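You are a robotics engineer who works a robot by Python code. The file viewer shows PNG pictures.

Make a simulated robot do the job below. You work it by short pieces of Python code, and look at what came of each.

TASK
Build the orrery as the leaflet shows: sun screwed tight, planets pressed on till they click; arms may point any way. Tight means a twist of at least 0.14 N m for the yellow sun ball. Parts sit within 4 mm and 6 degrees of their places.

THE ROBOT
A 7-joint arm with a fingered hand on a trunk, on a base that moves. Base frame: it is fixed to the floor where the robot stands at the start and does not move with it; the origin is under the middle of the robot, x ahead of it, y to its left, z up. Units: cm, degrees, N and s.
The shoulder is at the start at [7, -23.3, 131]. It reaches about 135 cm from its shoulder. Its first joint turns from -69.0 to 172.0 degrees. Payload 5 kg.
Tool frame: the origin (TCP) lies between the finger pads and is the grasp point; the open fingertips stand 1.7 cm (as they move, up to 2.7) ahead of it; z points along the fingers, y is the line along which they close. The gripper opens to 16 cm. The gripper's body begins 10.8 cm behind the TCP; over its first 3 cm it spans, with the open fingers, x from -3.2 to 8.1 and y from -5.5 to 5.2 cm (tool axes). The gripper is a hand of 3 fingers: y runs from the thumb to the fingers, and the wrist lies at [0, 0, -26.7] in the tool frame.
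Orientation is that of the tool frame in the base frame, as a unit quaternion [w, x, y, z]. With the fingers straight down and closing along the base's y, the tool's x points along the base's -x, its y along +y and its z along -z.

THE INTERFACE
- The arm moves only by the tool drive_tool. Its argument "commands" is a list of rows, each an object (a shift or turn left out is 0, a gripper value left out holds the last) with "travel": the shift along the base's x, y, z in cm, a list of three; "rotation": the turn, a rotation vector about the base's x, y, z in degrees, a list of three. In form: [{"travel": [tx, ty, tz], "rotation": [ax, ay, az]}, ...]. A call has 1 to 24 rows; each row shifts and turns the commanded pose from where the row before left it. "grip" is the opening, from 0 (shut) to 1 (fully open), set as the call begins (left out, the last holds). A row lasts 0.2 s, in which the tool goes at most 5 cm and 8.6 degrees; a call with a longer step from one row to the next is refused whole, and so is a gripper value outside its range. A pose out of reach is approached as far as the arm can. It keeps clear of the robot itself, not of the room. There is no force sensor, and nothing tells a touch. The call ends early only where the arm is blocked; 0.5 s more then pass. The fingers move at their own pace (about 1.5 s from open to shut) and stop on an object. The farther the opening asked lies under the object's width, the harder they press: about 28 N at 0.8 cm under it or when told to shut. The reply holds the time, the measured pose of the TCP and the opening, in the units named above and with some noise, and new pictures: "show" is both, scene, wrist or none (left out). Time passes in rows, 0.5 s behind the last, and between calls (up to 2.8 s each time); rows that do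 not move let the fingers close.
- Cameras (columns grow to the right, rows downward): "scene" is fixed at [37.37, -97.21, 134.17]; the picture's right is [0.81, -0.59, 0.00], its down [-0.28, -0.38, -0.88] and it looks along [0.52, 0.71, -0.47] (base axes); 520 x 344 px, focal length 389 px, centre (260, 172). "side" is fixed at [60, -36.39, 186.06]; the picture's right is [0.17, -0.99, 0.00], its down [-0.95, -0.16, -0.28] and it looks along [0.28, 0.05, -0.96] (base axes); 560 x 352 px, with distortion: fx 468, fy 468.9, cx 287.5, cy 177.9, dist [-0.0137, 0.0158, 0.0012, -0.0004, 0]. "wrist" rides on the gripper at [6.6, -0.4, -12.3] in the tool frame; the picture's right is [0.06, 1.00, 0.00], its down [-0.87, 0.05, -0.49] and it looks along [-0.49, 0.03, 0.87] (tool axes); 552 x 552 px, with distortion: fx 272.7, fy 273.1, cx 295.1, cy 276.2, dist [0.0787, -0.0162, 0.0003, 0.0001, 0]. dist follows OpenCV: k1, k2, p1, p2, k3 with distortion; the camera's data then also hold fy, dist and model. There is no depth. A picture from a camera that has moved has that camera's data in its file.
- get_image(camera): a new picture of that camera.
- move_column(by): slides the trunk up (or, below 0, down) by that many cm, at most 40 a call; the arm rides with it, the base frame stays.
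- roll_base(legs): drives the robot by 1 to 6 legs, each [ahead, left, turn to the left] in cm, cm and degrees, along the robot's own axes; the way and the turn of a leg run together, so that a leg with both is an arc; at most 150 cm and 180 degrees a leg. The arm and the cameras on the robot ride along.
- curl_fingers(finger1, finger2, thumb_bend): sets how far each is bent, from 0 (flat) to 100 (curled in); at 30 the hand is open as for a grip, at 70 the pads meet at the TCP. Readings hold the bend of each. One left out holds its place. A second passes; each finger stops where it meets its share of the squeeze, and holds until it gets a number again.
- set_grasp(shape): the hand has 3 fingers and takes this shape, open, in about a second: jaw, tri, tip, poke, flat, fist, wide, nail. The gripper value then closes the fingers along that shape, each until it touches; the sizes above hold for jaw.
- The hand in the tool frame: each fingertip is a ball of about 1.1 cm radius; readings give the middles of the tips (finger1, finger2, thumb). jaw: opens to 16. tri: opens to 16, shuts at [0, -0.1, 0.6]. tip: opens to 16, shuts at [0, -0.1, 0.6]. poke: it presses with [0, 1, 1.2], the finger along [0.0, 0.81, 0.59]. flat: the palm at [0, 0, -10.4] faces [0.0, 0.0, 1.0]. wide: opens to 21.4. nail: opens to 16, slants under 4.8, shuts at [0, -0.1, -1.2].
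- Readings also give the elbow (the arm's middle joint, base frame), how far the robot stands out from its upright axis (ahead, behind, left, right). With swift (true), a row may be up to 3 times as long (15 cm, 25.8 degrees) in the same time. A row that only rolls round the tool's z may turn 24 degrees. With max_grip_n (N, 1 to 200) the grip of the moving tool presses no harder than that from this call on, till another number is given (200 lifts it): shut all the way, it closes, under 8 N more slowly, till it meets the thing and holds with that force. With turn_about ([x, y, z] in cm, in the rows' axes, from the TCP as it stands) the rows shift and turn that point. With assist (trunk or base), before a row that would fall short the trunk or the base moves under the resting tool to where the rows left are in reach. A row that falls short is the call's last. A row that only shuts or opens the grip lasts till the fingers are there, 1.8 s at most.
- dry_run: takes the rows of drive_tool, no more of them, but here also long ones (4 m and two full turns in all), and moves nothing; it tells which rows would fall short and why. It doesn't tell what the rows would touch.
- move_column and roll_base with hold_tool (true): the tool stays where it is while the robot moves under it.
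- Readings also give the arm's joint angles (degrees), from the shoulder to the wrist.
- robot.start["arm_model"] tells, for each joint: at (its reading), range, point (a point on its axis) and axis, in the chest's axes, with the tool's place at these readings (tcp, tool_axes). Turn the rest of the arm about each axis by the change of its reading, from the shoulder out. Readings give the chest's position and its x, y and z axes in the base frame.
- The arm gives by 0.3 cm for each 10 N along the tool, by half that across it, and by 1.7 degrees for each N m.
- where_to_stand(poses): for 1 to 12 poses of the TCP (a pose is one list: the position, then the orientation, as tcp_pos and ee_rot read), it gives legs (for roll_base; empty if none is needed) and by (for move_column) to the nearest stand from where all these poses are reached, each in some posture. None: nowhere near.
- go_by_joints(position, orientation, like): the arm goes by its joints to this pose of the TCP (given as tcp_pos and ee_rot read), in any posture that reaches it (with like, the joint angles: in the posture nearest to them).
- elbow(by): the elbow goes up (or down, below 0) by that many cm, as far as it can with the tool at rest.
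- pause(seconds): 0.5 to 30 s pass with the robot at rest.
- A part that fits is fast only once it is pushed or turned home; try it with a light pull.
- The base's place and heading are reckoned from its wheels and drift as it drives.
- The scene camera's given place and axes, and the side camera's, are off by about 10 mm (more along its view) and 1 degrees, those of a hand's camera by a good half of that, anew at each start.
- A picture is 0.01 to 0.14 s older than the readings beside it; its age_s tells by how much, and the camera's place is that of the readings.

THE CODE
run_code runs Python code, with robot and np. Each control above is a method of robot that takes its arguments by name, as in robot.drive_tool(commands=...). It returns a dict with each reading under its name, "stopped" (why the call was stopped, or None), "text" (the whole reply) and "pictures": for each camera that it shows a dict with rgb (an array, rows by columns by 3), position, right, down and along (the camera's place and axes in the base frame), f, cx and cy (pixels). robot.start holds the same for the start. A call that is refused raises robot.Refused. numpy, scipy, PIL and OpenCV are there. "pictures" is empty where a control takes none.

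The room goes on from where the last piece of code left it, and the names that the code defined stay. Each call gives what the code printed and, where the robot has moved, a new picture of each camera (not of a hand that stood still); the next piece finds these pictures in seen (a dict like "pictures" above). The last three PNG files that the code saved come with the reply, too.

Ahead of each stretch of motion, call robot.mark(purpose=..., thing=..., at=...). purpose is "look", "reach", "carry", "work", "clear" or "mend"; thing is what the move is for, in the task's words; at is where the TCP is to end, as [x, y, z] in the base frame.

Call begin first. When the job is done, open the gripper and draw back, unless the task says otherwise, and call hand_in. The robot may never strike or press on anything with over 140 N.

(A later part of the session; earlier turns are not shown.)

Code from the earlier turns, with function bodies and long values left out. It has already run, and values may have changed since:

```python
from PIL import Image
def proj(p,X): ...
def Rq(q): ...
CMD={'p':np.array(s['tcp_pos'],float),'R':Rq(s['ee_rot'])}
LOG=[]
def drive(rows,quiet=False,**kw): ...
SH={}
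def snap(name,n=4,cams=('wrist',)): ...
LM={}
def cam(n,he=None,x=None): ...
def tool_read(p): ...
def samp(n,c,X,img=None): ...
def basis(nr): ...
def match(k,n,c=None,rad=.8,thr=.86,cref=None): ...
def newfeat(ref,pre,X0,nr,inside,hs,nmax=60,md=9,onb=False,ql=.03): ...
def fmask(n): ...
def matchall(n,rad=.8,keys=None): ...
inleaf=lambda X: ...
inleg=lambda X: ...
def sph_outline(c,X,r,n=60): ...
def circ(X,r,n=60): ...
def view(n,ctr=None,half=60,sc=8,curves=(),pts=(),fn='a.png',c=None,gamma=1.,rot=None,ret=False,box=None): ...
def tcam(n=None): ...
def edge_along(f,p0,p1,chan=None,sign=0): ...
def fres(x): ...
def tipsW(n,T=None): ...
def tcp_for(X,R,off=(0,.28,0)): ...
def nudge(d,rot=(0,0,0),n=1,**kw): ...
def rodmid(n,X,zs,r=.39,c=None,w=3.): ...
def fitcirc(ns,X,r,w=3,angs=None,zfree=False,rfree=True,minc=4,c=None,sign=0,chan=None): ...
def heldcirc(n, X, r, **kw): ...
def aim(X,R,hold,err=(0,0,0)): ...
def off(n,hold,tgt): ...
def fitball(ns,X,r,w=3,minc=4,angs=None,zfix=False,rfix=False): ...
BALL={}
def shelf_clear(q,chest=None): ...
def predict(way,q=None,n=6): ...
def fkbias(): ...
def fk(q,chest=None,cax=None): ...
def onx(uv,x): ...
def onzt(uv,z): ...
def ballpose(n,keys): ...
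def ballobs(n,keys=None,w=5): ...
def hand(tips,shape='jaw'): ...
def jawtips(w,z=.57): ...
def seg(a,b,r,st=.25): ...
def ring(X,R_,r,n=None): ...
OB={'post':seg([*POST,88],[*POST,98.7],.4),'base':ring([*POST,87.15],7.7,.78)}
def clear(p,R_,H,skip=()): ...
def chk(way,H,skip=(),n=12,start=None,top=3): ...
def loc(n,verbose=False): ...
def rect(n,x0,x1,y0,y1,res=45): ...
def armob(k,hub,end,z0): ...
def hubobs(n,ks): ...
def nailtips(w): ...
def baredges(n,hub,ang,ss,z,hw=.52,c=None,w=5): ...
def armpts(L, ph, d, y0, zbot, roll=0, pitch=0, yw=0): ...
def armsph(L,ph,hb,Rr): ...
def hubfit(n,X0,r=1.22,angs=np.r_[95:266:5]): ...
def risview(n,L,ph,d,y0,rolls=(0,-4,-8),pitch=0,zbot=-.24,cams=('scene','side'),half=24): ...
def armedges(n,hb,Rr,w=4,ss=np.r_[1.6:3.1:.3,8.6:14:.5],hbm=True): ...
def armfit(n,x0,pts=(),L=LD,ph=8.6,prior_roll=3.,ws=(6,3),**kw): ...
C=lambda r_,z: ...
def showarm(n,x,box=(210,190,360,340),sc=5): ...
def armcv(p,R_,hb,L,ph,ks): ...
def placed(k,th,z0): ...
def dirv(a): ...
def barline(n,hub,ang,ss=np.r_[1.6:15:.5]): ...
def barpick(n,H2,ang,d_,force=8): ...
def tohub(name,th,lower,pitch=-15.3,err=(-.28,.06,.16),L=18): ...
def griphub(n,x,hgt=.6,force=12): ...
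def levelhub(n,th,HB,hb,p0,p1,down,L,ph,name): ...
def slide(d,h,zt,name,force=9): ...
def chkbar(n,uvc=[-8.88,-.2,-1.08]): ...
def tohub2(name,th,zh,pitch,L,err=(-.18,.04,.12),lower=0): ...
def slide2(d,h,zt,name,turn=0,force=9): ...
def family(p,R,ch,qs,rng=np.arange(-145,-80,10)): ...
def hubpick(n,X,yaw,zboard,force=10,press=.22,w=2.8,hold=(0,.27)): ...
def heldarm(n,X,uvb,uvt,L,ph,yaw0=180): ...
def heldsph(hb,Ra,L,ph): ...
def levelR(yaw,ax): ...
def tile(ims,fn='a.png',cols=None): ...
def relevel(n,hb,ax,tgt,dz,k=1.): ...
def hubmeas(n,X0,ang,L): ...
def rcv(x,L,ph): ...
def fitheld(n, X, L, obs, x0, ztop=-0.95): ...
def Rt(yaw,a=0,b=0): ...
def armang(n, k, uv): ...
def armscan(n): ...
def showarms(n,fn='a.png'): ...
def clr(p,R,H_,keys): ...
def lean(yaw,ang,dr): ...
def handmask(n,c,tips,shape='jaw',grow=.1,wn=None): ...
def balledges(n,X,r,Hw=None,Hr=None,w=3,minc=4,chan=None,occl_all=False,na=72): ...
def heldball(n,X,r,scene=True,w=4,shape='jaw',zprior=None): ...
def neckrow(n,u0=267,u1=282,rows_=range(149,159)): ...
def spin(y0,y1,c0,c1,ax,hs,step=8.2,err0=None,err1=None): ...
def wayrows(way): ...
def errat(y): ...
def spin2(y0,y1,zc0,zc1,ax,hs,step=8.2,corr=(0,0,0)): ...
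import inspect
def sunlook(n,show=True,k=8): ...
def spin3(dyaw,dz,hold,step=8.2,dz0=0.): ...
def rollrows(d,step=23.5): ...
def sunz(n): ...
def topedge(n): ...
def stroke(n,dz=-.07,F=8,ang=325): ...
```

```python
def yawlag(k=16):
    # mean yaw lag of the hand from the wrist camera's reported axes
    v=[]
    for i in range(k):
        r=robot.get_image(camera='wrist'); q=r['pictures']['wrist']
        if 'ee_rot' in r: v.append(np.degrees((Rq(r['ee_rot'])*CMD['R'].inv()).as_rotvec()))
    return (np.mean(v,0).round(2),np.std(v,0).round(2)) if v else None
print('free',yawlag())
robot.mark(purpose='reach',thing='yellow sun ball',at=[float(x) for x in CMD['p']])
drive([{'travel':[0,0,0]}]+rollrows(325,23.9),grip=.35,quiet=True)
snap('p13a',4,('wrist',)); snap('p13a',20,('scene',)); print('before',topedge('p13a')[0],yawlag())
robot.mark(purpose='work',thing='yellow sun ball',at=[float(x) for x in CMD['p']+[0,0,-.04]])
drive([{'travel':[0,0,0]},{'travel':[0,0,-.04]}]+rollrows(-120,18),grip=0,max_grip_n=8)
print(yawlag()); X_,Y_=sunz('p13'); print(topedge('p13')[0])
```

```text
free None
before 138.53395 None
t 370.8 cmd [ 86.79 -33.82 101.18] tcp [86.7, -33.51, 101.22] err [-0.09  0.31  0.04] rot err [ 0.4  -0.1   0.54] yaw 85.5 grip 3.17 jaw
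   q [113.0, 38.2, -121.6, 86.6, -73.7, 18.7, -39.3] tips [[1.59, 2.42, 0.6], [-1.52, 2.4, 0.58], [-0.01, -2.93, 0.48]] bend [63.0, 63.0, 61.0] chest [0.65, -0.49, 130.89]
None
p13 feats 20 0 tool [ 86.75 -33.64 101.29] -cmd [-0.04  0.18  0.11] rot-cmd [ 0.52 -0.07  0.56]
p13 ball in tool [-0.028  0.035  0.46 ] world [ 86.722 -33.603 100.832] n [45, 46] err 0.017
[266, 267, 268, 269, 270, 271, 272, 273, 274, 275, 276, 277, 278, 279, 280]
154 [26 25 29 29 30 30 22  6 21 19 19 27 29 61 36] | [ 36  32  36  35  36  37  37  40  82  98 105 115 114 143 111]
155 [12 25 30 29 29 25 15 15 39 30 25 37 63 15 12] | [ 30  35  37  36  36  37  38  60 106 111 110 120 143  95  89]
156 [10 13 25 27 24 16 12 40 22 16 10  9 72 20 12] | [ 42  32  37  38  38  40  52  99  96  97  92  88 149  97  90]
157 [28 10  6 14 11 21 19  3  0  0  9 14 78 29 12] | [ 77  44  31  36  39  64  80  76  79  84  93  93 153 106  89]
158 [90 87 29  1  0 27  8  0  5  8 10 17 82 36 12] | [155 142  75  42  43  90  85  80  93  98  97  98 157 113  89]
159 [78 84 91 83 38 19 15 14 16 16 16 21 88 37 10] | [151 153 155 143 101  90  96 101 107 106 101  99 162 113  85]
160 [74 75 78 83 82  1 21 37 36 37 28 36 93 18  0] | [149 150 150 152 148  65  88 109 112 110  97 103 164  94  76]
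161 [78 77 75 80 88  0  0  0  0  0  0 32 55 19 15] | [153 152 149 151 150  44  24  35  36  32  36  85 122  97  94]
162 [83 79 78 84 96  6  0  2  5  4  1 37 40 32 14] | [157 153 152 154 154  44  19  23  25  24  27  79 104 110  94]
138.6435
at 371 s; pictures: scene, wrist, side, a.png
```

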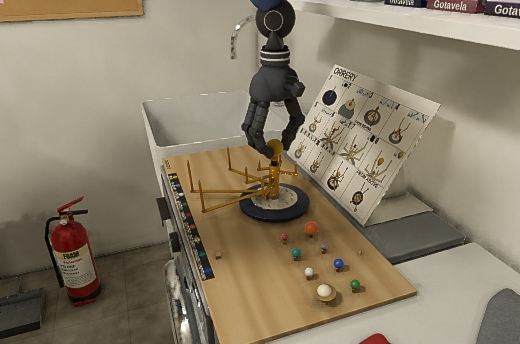

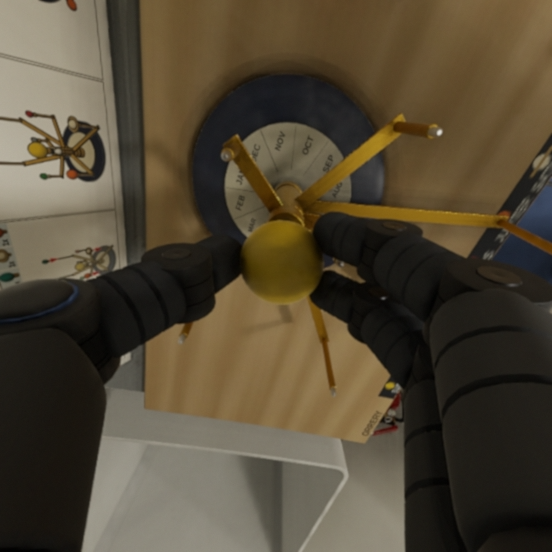

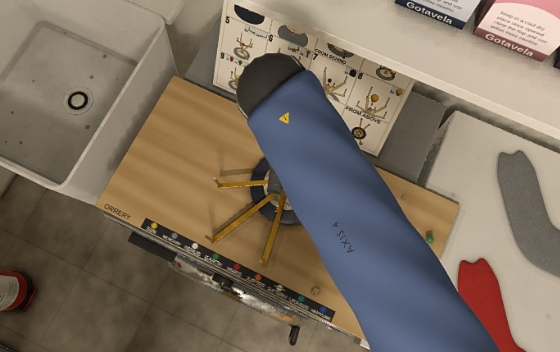

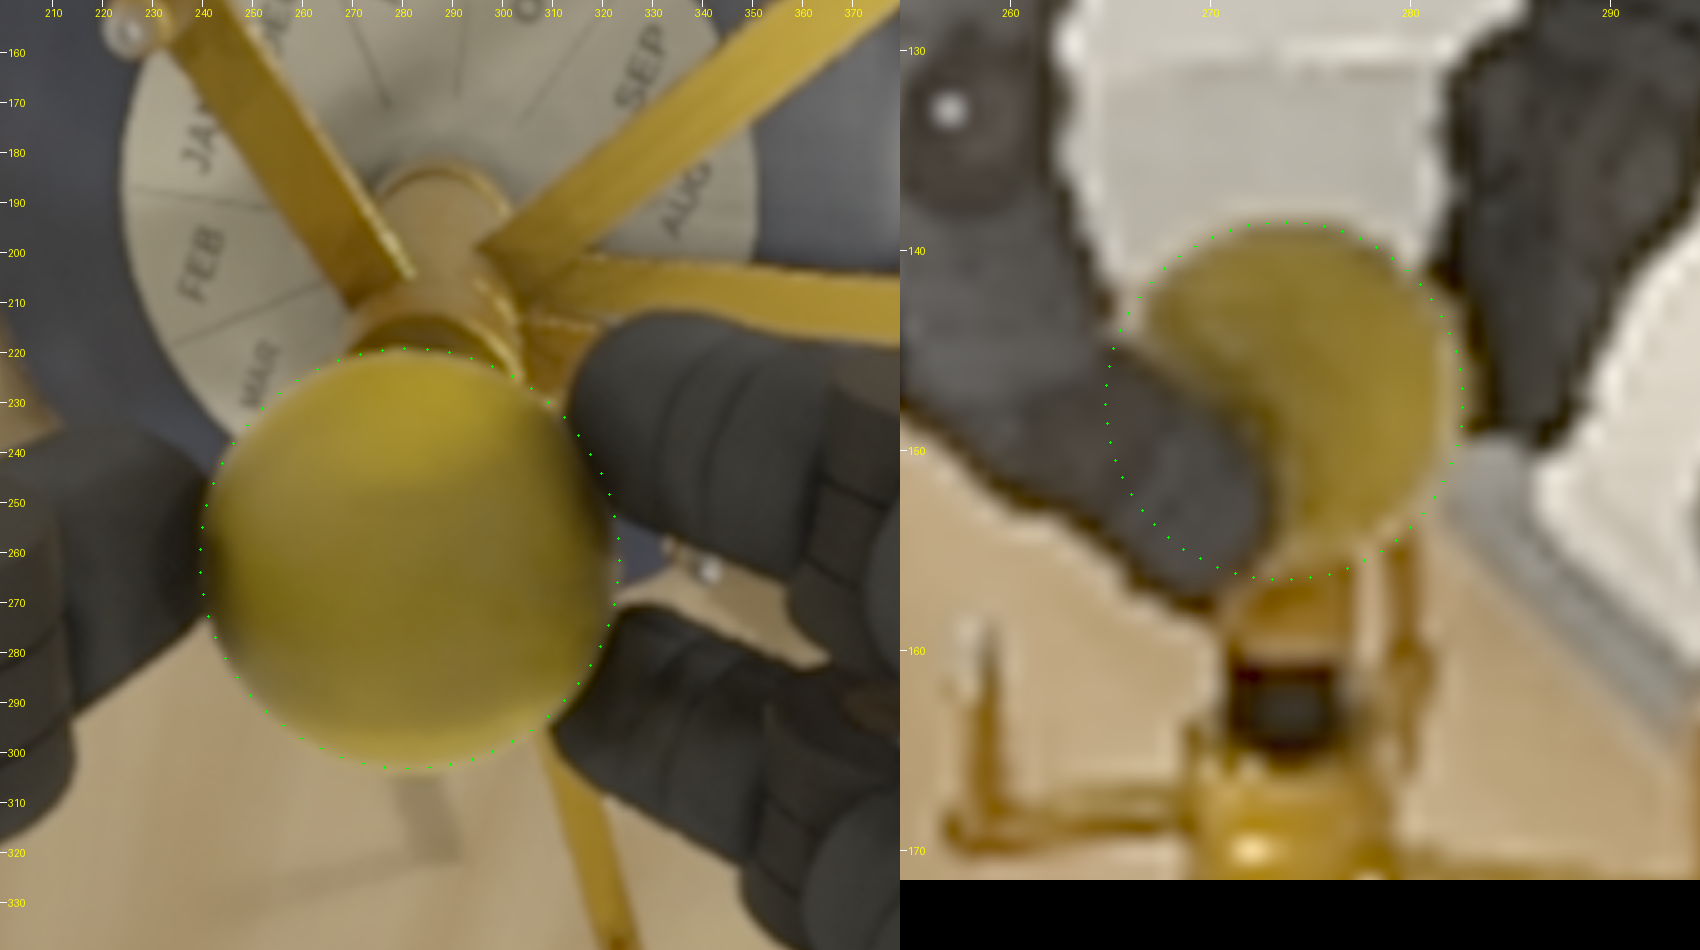

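```python
def lag(n,k=24):
    snap(n,k,('wrist',)); p,R=tool_read(SH[n]); return (p-CMD['p']).round(3),np.degrees((R*CMD['R'].inv()).as_rotvec()).round(3)
print([lag('t')[1] for i in range(3)])
drive(rollrows(-45,12))
print([lag('t')[1] for i in range(3)])
X_,Y_=sunz('p14'); print(topedge('p14')[0])
```

```text
[array([0.601, 0.016, 0.388]), array([0.601, 0.016, 0.388]), array([0.601, 0.016, 0.388])]
t 372.1 cmd [ 86.79 -33.82 101.18] tcp [86.72, -33.53, 101.25] err [-0.07  0.29  0.07] rot err [-0.06 -0.51  0.49] yaw 40.5 grip 3.18 jaw
   q [112.6, 38.5, -120.5, 86.9, -74.6, 17.7, 5.9] tips [[1.59, 2.42, 0.6], [-1.52, 2.4, 0.58], [-0.01, -2.93, 0.48]] bend [63.0, 63.0, 61.0] chest [0.59, -0.53, 130.7]
[array([ 0.149, -0.429,  0.303]), array([ 0.149, -0.429,  0.303]), array([ 0.149, -0.429,  0.303])]
p14 feats 52 0 tool [ 86.76 -33.66 101.3 ] -cmd [-0.03  0.16  0.12] rot-cmd [ 0.14 -0.56  0.43]
p14 ball in tool [-0.011  0.041  0.393] world [ 86.741 -33.625 100.907] n [45, 53] err 0.015
[266, 267, 268, 269, 270, 271, 272, 273, 274, 275, 276, 277, 278, 279, 280]
154 [81 69 61 44 32 11 23 21 19 18 17 23 34 52 33] | [151 150 154 152 153 139 155 154 149 144 135 132 132 141 111]
155 [72 68 67 63 53 41 30 26 24 27 30 44 51  8 14] | [146 145 149 154 155 152 149 146 143 141 136 140 139  91  92]
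156 [71 70 70 70 37  1  0 49 27 16  9  5 60 16 14] | [147 146 146 150 124  97 102 156 132 118 104  91 138  94  91]
157 [72 70 70 73 44  0  0  0  0  0  8 10 70 23 14] | [147 146 145 150 125  89  91  94  90  91  99  92 146  99  91]
158 [73 71 68 74 46  6  6  4  5  7 13 17 76 31 13] | [148 146 142 149 125  93 101 102 103 104 105  99 150 107  90]
159 [74 72 72 74 52 13 22 17 15 18 20 23 78 32  8] | [148 147 146 149 127  94 113 113 112 113 108 101 152 107  85]
160 [76 74 72 75 75  0 28 40 39 42 32 33 82 17  0] | [150 148 147 148 144  66 100 116 117 117 103 101 153  93  76]
161 [79 76 74 79 86  0  0  4  0  0  0 28 53 27 18] | [152 151 149 150 148  45  34  47  42  37  37  80 120 106  98]
162 [82 78 77 85 96  9  4 11 11  8  2 22 40 31 15] | [155 152 151 155 152  45  27  29  29  27  26  62 104 110  95]
138.47186
at 372 s; pictures: scene, wrist, side, a.png
```

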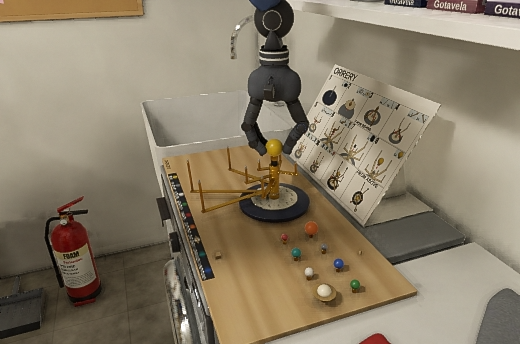

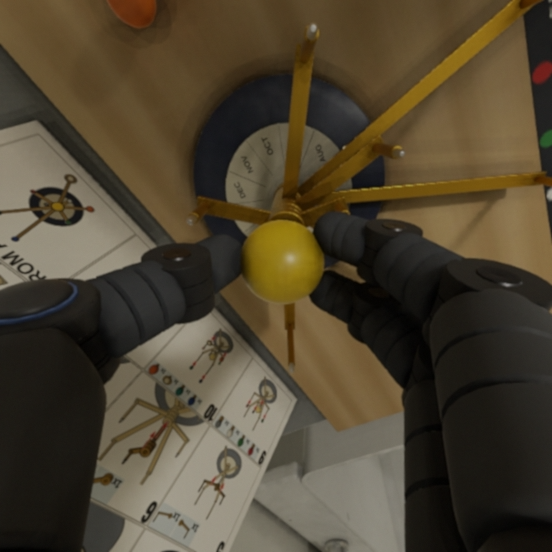

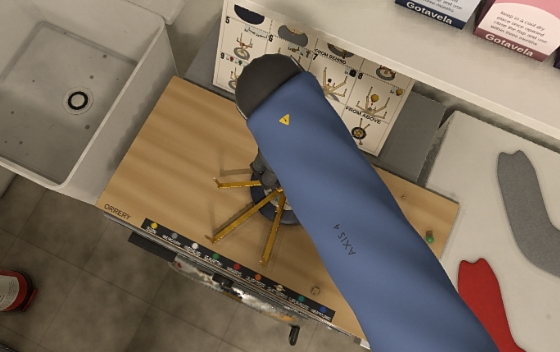

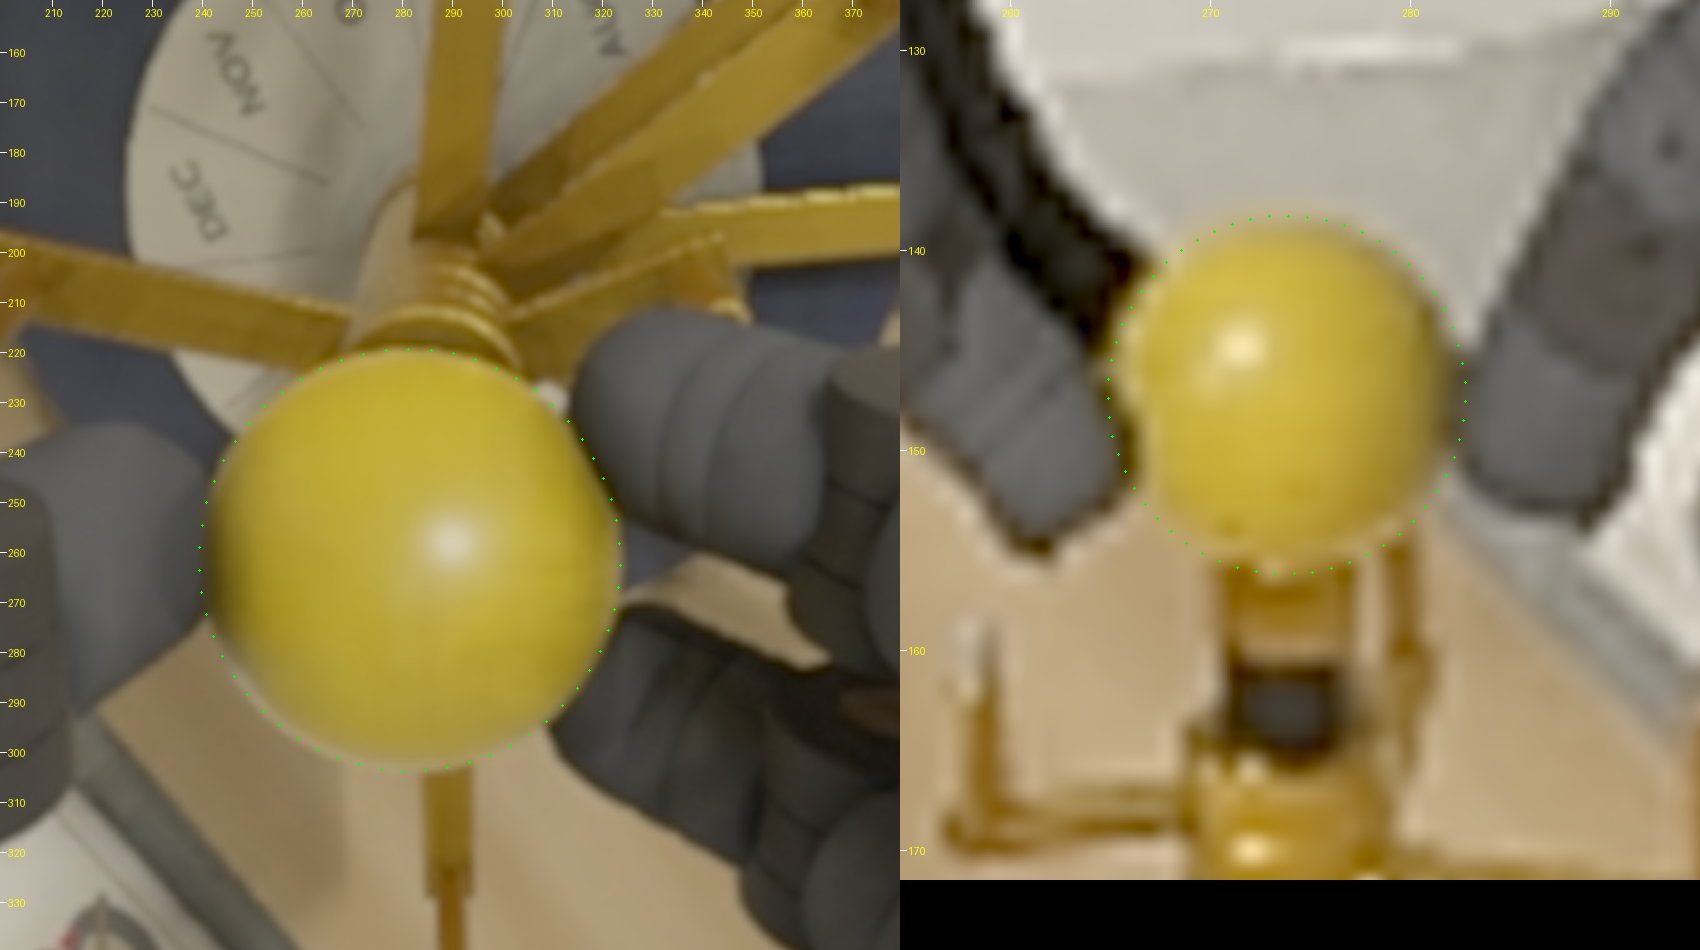

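```python
drive([{'travel':[0,0,0]}]*2+rollrows(-30,10),grip=0,max_grip_n=14)
X_,Y_=sunz('p15'); print(topedge('p15')[0])
```

```text
t 373.7 cmd [ 86.79 -33.82 101.18] tcp [86.46, -33.7, 101.12] err [-0.33  0.12 -0.06] rot err [-0.35  0.08  1.02] yaw 11.0 grip 2.96 jaw
   q [112.3, 38.4, -120.3, 86.8, -75.2, 17.6, 35.2] tips [[1.5, 2.18, 0.59], [-1.55, 2.64, 0.59], [0.0, -2.78, 0.46]] bend [65.0, 62.0, 62.0] chest [0.63, -0.59, 130.84]
p15 feats 62 3 tool [ 86.42 -33.7  101.24] -cmd [-0.37  0.12  0.06] rot-cmd [-0.24 -0.03  0.95]
p15 ball in tool [-0.045  0.07   0.26 ] world [ 86.447 -33.62  100.984] n [30, 52] err 0.024
[266, 267, 268, 269, 270, 271, 272, 273, 274, 275, 276, 277, 278, 279, 280]
154 [66 60 58 44 31 24 20 17 18  9 18 34 22 34 43] | [145 148 160 160 159 156 150 140 132 113 106  99  59  52  52]
155 [70 66 63 59 36 29 23 20 26 29 33 36 78 26 25] | [146 144 148 156 147 149 145 134 131 125 119 107 130  60  45]
156 [ 71  69  69  69  14   9  84  20   5   8   0  24 101  79  15] | [146 145 146 154 112 119 197 125 100  95  76  97 166 133  56]
157 [72 70 70 72 24  4  2  0  0  0  0 26 92 72 28] | [147 145 146 153 117 107 108  91  82  77  76 100 164 139  89]
158 [73 71 70 72 30 17 11  1  0 12 13 29 93 65 17] | [148 146 146 152 120 117 114 100  92 100  95 105 166 138  89]
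159 [75 71 71 73 54 31 25 20 18 20 20 43 92 65  7] | [150 146 146 149 135 121 120 114 108 103  97 114 163 138  82]
160 [ 77  75  73  79  33   0  36  33  32  17   4  66 100  23   0] | [152 149 147 150 100  58 107 105 100  80  64 128 169  97  78]
161 [80 77 77 86 56  0  5  1  0  0  0 80 93 23 17] | [154 152 150 153 110  37  44  39  34  28  38 134 162 101  98]
162 [82 79 79 91 50  4 11 14 10  3  5 78 53 25 19] | [156 153 151 156  98  33  30  30  26  23  36 130 123 106 103]
138.4552
at 374 s; pictures: scene, wrist, side, a.png
```

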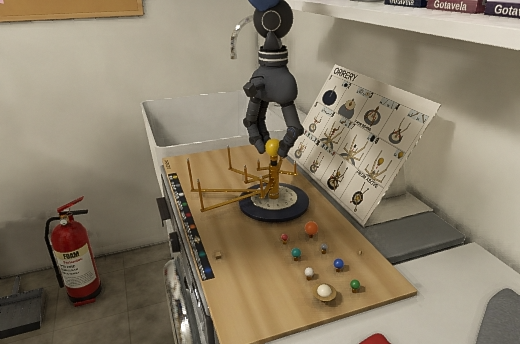

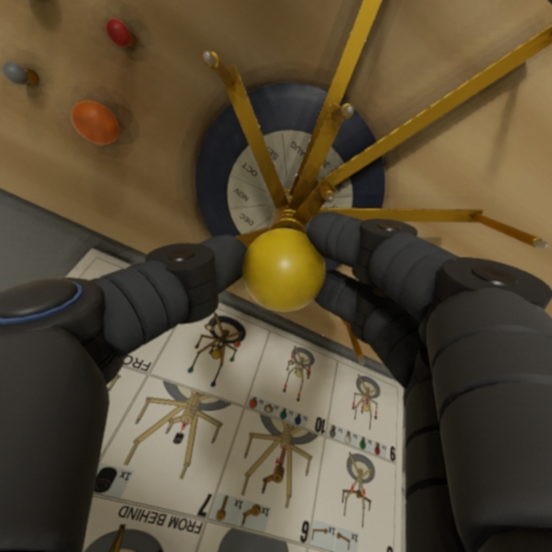

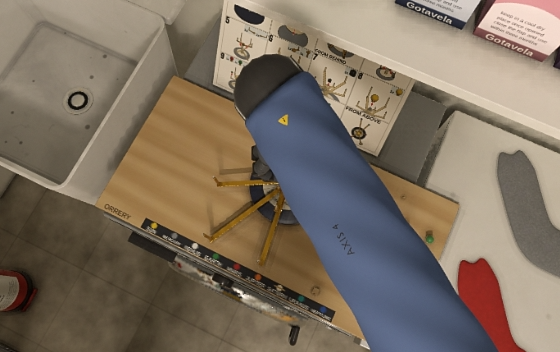

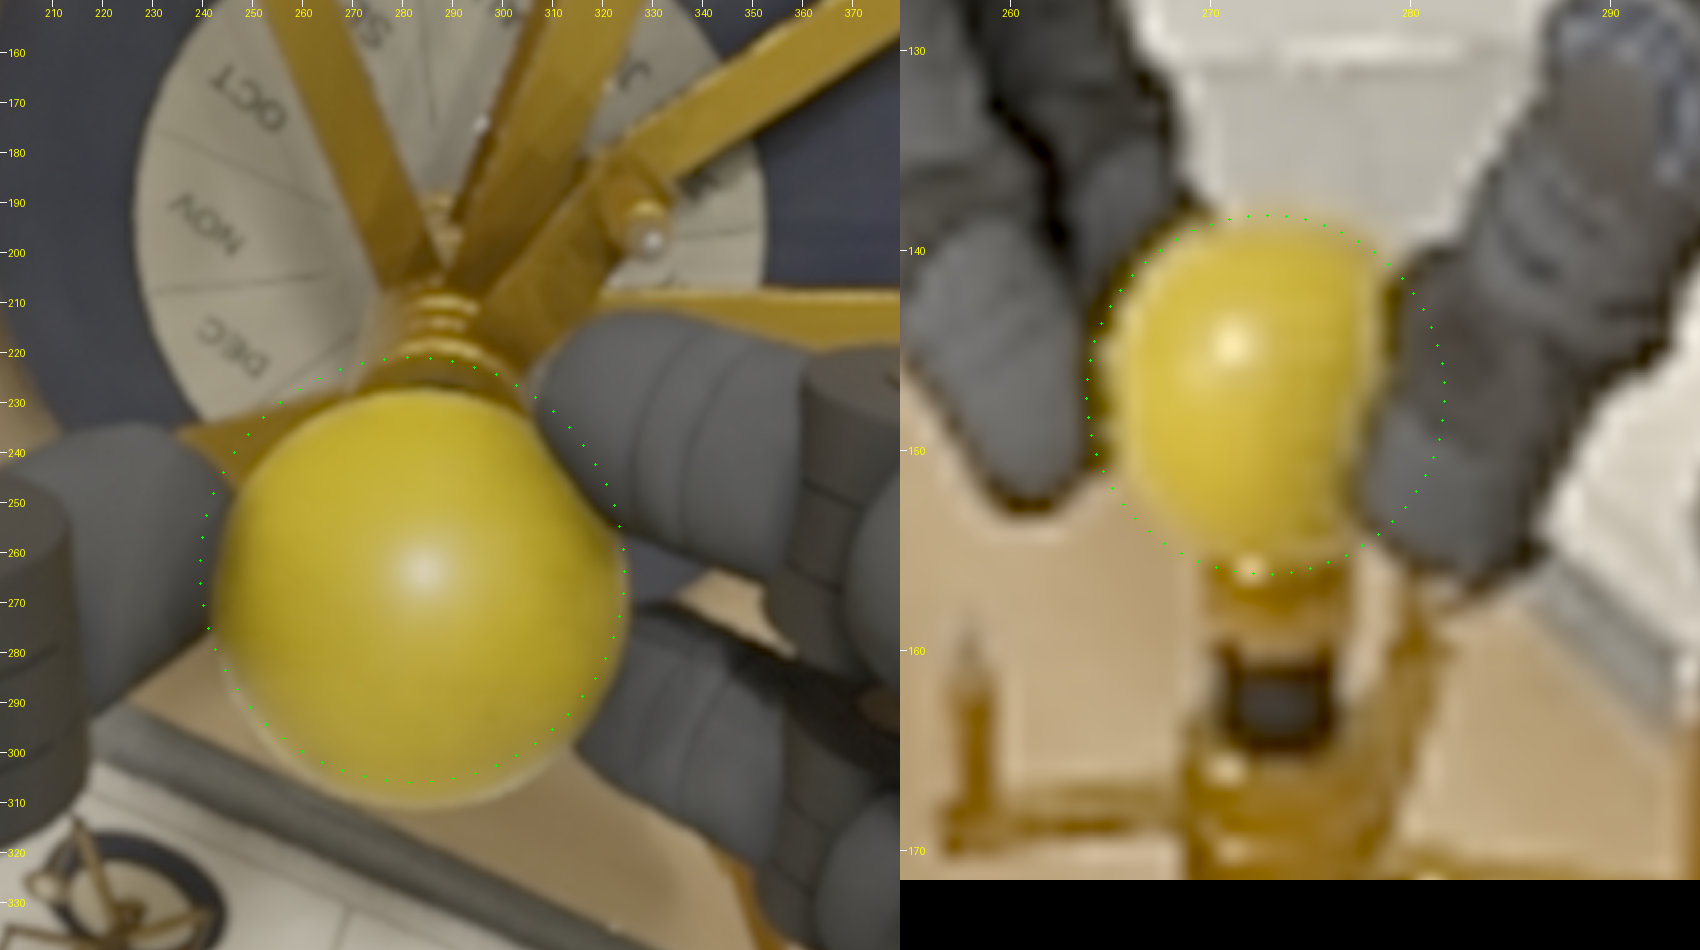

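```python
print(BALL); print({k:(np.round(v,2).tolist() if not isinstance(v,(list,tuple)) else len(v)) for k,v in OB.items()} if isinstance(OB,dict) else type(OB))
L=[]
for n,q in SH.items():
    if n.endswith('_scene') or n.endswith('_side') or n=='t': continue
    c=cam(n); X=np.array([83.2,-54.23,87.4]); u=proj(c,X)[0]; d=X-c['position']
    if d@c['along']>0 and 0<u[0]<552 and 0<u[1]<552: L.append((n,round(float(np.linalg.norm(d)),1),u.round().tolist(),round(np.degrees(np.arccos(-d[2]/np.linalg.norm(d))))))
for l in sorted(L,key=lambda l:l[1])[:16]: print(l)
for c_,r in LOG:
    if r['shape']!='jaw' and r['grip_width'] is not None: pass
seen_=set()
for c_,r in LOG:
    k=(r['shape'],round(r['grip_width']*2)/2)
    if k not in seen_: seen_.add(k); print(r['shape'],r['grip_width'],r['fingertips'],r['bend'])
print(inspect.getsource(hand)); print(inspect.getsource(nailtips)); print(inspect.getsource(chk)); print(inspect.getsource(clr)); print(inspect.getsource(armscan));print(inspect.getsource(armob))
```

```text
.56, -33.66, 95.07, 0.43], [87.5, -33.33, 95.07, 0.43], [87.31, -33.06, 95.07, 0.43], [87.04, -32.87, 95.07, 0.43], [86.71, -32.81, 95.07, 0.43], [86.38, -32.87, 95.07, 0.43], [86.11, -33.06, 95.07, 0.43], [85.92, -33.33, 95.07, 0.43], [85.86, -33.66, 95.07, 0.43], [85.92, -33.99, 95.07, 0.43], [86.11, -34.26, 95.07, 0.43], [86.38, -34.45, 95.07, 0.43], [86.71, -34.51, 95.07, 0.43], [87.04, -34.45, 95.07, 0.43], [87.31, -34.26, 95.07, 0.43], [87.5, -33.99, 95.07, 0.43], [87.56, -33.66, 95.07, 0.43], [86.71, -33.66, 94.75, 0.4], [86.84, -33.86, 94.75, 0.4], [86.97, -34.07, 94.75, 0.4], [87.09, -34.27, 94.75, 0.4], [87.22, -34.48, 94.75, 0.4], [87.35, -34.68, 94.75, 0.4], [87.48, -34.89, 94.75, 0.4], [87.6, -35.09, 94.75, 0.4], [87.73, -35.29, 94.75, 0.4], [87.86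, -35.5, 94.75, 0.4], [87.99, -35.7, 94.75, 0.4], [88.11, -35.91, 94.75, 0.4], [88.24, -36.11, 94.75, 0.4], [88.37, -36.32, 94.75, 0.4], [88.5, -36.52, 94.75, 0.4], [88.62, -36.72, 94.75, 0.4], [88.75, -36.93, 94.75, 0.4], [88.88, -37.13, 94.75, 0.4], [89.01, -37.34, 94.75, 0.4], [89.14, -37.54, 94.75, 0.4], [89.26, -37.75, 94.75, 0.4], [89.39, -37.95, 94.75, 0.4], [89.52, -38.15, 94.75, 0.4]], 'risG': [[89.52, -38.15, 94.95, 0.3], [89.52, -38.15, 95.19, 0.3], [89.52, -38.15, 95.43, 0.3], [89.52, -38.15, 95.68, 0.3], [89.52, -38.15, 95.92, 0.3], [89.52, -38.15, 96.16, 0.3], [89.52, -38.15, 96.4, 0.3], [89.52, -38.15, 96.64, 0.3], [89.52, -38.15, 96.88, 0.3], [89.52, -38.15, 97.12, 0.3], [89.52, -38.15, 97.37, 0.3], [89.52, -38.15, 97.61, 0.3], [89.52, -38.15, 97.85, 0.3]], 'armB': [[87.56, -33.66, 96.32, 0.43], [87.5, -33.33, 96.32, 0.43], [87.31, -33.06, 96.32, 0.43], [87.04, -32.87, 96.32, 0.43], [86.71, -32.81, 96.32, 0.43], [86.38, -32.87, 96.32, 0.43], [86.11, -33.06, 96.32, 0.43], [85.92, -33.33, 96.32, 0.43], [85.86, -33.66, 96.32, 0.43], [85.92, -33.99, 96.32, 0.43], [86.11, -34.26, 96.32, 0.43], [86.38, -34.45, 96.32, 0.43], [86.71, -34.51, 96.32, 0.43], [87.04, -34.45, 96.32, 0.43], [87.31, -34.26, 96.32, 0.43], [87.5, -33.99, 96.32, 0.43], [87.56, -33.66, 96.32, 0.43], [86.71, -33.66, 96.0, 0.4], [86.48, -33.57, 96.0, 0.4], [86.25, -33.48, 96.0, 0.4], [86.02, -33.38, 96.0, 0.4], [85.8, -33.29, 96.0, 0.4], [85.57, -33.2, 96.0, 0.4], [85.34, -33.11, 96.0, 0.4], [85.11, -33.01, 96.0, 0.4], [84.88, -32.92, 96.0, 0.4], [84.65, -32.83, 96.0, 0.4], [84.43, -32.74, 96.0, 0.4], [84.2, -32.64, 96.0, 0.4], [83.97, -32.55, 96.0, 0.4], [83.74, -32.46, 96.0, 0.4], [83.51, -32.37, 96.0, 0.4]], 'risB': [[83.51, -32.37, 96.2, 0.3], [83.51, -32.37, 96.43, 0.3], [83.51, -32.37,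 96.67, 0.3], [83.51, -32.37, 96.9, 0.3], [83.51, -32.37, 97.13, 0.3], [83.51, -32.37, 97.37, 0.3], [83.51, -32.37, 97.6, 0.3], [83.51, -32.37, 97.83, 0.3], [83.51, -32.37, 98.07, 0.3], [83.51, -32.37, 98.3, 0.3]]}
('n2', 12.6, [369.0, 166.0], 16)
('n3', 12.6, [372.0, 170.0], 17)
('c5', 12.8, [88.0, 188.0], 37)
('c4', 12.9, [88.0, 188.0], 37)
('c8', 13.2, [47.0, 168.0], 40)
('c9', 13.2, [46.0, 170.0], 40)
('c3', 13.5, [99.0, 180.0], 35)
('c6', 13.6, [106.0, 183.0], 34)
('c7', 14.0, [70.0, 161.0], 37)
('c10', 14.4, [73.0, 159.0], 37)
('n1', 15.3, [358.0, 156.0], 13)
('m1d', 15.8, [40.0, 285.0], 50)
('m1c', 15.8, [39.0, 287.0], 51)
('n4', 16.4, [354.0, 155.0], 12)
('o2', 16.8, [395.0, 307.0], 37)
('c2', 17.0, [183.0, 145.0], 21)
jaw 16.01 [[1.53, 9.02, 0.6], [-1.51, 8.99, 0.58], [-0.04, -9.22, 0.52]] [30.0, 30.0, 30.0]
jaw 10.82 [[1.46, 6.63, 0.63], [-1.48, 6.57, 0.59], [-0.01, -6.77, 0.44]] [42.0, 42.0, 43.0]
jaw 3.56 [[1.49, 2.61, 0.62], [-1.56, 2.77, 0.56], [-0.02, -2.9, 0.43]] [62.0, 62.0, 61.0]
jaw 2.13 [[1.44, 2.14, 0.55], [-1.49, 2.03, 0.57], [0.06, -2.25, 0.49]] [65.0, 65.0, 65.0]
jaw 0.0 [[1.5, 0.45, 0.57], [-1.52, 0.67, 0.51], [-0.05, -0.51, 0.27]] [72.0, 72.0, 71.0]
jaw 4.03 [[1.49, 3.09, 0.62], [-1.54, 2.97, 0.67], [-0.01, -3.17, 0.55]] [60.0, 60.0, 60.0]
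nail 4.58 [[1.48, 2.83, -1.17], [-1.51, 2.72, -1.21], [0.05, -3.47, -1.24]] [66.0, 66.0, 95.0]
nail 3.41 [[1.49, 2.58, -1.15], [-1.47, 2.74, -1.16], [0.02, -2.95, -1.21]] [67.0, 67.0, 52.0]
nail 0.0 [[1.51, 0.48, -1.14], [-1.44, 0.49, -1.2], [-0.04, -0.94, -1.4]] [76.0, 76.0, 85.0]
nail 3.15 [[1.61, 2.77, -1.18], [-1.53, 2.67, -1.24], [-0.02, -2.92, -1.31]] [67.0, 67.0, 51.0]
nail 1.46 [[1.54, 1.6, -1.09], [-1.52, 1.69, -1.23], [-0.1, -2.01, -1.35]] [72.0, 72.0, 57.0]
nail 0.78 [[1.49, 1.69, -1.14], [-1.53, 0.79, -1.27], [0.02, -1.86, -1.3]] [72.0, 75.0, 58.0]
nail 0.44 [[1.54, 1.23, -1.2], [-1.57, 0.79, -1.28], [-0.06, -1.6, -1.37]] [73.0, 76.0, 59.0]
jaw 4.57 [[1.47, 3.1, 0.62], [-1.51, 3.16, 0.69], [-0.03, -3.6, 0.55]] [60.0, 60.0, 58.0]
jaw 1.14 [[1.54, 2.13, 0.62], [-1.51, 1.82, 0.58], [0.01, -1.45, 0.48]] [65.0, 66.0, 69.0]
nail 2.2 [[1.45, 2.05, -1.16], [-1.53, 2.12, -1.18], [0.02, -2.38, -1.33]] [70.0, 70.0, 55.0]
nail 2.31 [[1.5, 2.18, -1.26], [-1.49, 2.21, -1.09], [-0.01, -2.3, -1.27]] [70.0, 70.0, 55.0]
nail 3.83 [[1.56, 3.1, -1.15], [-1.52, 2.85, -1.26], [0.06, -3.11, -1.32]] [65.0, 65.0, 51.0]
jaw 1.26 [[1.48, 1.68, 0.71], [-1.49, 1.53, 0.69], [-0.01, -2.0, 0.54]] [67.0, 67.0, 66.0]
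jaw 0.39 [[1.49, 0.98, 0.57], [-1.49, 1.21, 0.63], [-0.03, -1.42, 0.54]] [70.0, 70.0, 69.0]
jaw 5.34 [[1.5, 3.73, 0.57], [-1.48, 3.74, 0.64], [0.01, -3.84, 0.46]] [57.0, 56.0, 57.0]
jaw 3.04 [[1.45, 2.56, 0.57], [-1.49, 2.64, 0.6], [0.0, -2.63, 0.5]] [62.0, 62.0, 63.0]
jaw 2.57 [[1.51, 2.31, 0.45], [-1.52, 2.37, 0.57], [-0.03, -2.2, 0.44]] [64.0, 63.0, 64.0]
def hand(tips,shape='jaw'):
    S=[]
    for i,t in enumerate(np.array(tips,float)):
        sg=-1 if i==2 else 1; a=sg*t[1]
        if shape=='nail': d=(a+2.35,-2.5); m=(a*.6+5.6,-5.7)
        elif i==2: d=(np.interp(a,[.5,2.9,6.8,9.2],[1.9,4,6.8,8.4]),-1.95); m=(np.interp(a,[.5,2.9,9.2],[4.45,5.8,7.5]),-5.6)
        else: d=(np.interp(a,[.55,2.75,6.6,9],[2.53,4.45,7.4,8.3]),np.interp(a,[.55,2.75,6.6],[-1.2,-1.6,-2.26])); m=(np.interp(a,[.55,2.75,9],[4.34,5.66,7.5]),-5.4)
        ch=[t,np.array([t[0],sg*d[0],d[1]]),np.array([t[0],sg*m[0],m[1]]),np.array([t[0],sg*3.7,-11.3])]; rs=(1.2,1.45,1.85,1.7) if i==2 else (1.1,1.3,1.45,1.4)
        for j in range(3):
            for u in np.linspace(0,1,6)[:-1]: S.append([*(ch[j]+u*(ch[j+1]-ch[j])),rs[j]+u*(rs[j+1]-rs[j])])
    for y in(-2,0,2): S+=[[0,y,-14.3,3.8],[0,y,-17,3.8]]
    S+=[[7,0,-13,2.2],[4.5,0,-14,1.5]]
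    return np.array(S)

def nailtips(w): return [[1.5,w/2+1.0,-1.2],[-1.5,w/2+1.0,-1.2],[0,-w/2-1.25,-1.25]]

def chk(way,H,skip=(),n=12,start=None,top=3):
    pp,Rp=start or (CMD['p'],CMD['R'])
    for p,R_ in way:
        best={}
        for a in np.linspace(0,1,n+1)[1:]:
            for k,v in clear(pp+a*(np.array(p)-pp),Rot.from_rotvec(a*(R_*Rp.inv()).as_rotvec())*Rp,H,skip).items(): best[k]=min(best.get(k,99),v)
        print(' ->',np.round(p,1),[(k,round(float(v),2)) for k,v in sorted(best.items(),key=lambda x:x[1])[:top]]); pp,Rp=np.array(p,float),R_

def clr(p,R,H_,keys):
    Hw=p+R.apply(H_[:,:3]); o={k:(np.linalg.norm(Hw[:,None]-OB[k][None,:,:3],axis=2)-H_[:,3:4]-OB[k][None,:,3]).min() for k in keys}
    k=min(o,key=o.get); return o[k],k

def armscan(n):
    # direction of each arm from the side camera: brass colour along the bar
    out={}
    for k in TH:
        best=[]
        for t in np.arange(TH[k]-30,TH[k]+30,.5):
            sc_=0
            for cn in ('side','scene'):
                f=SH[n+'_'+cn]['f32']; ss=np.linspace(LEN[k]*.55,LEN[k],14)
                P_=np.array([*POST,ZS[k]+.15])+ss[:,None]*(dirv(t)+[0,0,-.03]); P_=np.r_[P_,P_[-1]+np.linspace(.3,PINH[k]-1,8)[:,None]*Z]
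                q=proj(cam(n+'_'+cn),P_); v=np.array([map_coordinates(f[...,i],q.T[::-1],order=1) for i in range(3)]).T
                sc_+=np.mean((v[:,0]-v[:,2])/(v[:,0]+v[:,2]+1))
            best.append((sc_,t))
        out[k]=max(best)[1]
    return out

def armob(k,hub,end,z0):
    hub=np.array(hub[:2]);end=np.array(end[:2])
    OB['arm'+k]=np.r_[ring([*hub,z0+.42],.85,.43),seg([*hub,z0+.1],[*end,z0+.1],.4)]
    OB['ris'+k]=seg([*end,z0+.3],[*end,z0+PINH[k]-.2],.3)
at 374 s; pictures: none, as the robot has not moved
```

```python
print({k:v for k,v in BALL.items()}); print(list(OB.keys()))
PL={k:np.array(LM[k]) if k in LM else None for k in BALL}; print(PL)
def bestviews(X,minang=30,k=4):
    L=[]
    for n,q in SH.items():
        if n.endswith('_scene') or n.endswith('_side') or n=='t': continue
        c=cam(n); u=proj(c,X)[0]; d=X-c['position']; a=np.degrees(np.arccos(-d[2]/np.linalg.norm(d)))
        if d@c['along']>0 and 20<u[0]<532 and 20<u[1]<532 and a>minang: L.append((round(float(np.linalg.norm(d)),1),n,u.round().tolist(),round(a)))
    return sorted(L)[:k]
for k,X in dict(jup=(84.74,-48.86,88.52),mars=(78.95,-47.18,87.85),mer=(83.2,-54.23,87.76),ura=(77.44,-52.57,88.07),sat=(74.2,-63.28,88.67)).items(): print(k,bestviews(np.array(X),45,8))
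```

```text
{'jup': (array([ 84.742, -48.863,  88.515]), np.float64(1.3395326929201943)), 'mars': (array([ 78.949, -47.183,  87.849]), np.float64(0.6349956637114109)), 'ura': (array([ 77.396, -52.563,  88.111]), np.float64(0.8853275476608119)), 'mer': (array([ 83.158, -54.23 ,  87.792]), np.float64(0.6261392196165001)), 'nep': (array([ 81.591, -59.601,  88.111]), np.float64(0.8912054777361378)), 'ven': (array([ 75.847, -57.929,  87.962]), np.float64(0.7920699776391141)), 'ear': (array([ 80.045, -64.984,  87.993]), np.float64(0.786237838503594))}
['post', 'base', 'jup', 'mars', 'ura', 'mer', 'nep', 'ven', 'ear', 'sat', 'armD', 'risD', 'armA', 'risA', 'armF', 'risF', 'armC', 'risC', 'armE', 'risE', 'armH', 'risH', 'armG', 'risG', 'armB', 'risB']
{'jup': array([ 84.778, -48.845,  88.503]), 'mars': array([ 78.998, -47.191,  87.787]), 'ura': array([ 77.444, -52.564,  88.066]), 'mer': array([ 83.201, -54.232,  87.74 ]), 'nep': array([ 81.627, -59.604,  88.078]), 'ven': array([ 75.879, -57.934,  87.928]), 'ear': array([ 80.076, -64.972,  87.956])}
jup [(18.1, 'g2', [68.0, 299.0], 50), (18.8, 'g1', [89.0, 284.0], 46), (19.6, 'o2', [377.0, 390.0], 51), (19.8, 'o3', [383.0, 391.0], 51), (22.9, 'f8', [93.0, 410.0], 57), (24.0, 'k6', [59.0, 313.0], 47), (24.2, 'k7', [58.0, 311.0], 47), (25.3, 'h10', [246.0, 422.0], 57)]
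mars [(13.8, 'g1c', [179.0, 332.0], 46), (13.8, 'g1d', [179.0, 332.0], 46), (22.2, 'o2', [475.0, 399.0], 54), (22.5, 'o3', [481.0, 400.0], 54), (23.8, 'a8', [264.0, 352.0], 45), (24.5, 'o1', [448.0, 353.0], 47), (24.7, 'a4', [468.0, 426.0], 61), (24.7, 'a6', [468.0, 428.0], 61)]
mer [(15.6, 'm1c', [31.0, 291.0], 52), (15.6, 'm1d', [33.0, 290.0], 51), (17.0, 'm2', [67.0, 263.0], 46), (27.2, 'a4', [367.0, 467.0], 64), (27.3, 'a5', [368.0, 468.0], 64), (27.3, 'a6', [367.0, 468.0], 64), (27.4, 'a3', [363.0, 466.0], 64), (27.8, 'f8', [37.0, 433.0], 62)]
ura [(18.9, 'o2', [519.0, 332.0], 47), (19.2, 'o3', [526.0, 333.0], 48), (20.9, 'm2', [49.0, 353.0], 57), (21.4, 'm1', [73.0, 347.0], 51), (22.1, 'a4', [385.0, 422.0], 58), (22.2, 'a5', [386.0, 424.0], 59), (22.2, 'a6', [386.0, 424.0], 59), (22.3, 'a3', [381.0, 422.0], 58)]
sat [(17.8, 'n2', [300.0, 394.0], 53), (18.0, 'n3', [302.0, 395.0], 53), (19.2, 'm1c', [235.0, 458.0], 63), (19.2, 'm1d', [236.0, 457.0], 63), (19.6, 'n1', [301.0, 356.0], 46), (20.1, 'm2', [240.0, 419.0], 57), (20.5, 'm1', [250.0, 415.0], 51), (20.8, 'a4', [216.0, 420.0], 58)]
at 374 s; pictures: none, as the robot has not moved
```

```python
ims=[]
for n,X in [('g1c',(78.98,-47.19,87.3)),('m1c',(83.2,-54.23,87.3)),('o2',(84.76,-48.85,87.8)),('o2',(78.98,-47.19,87.3)),('m1c',(74.2,-63.28,88.)),('a4',(83.2,-54.23,87.3))]:
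    ims.append(view(n,X,half=40,sc=7.5,gamma=.7,ret=True))
tile(ims,cols=3)
view('p15',box=(230,330,410,520),sc=8,fn='b.png',gamma=.7); Image.open('b.png').rotate(180).save('b.png')
```

```text
at 374 s; pictures: a.png, b.png
```

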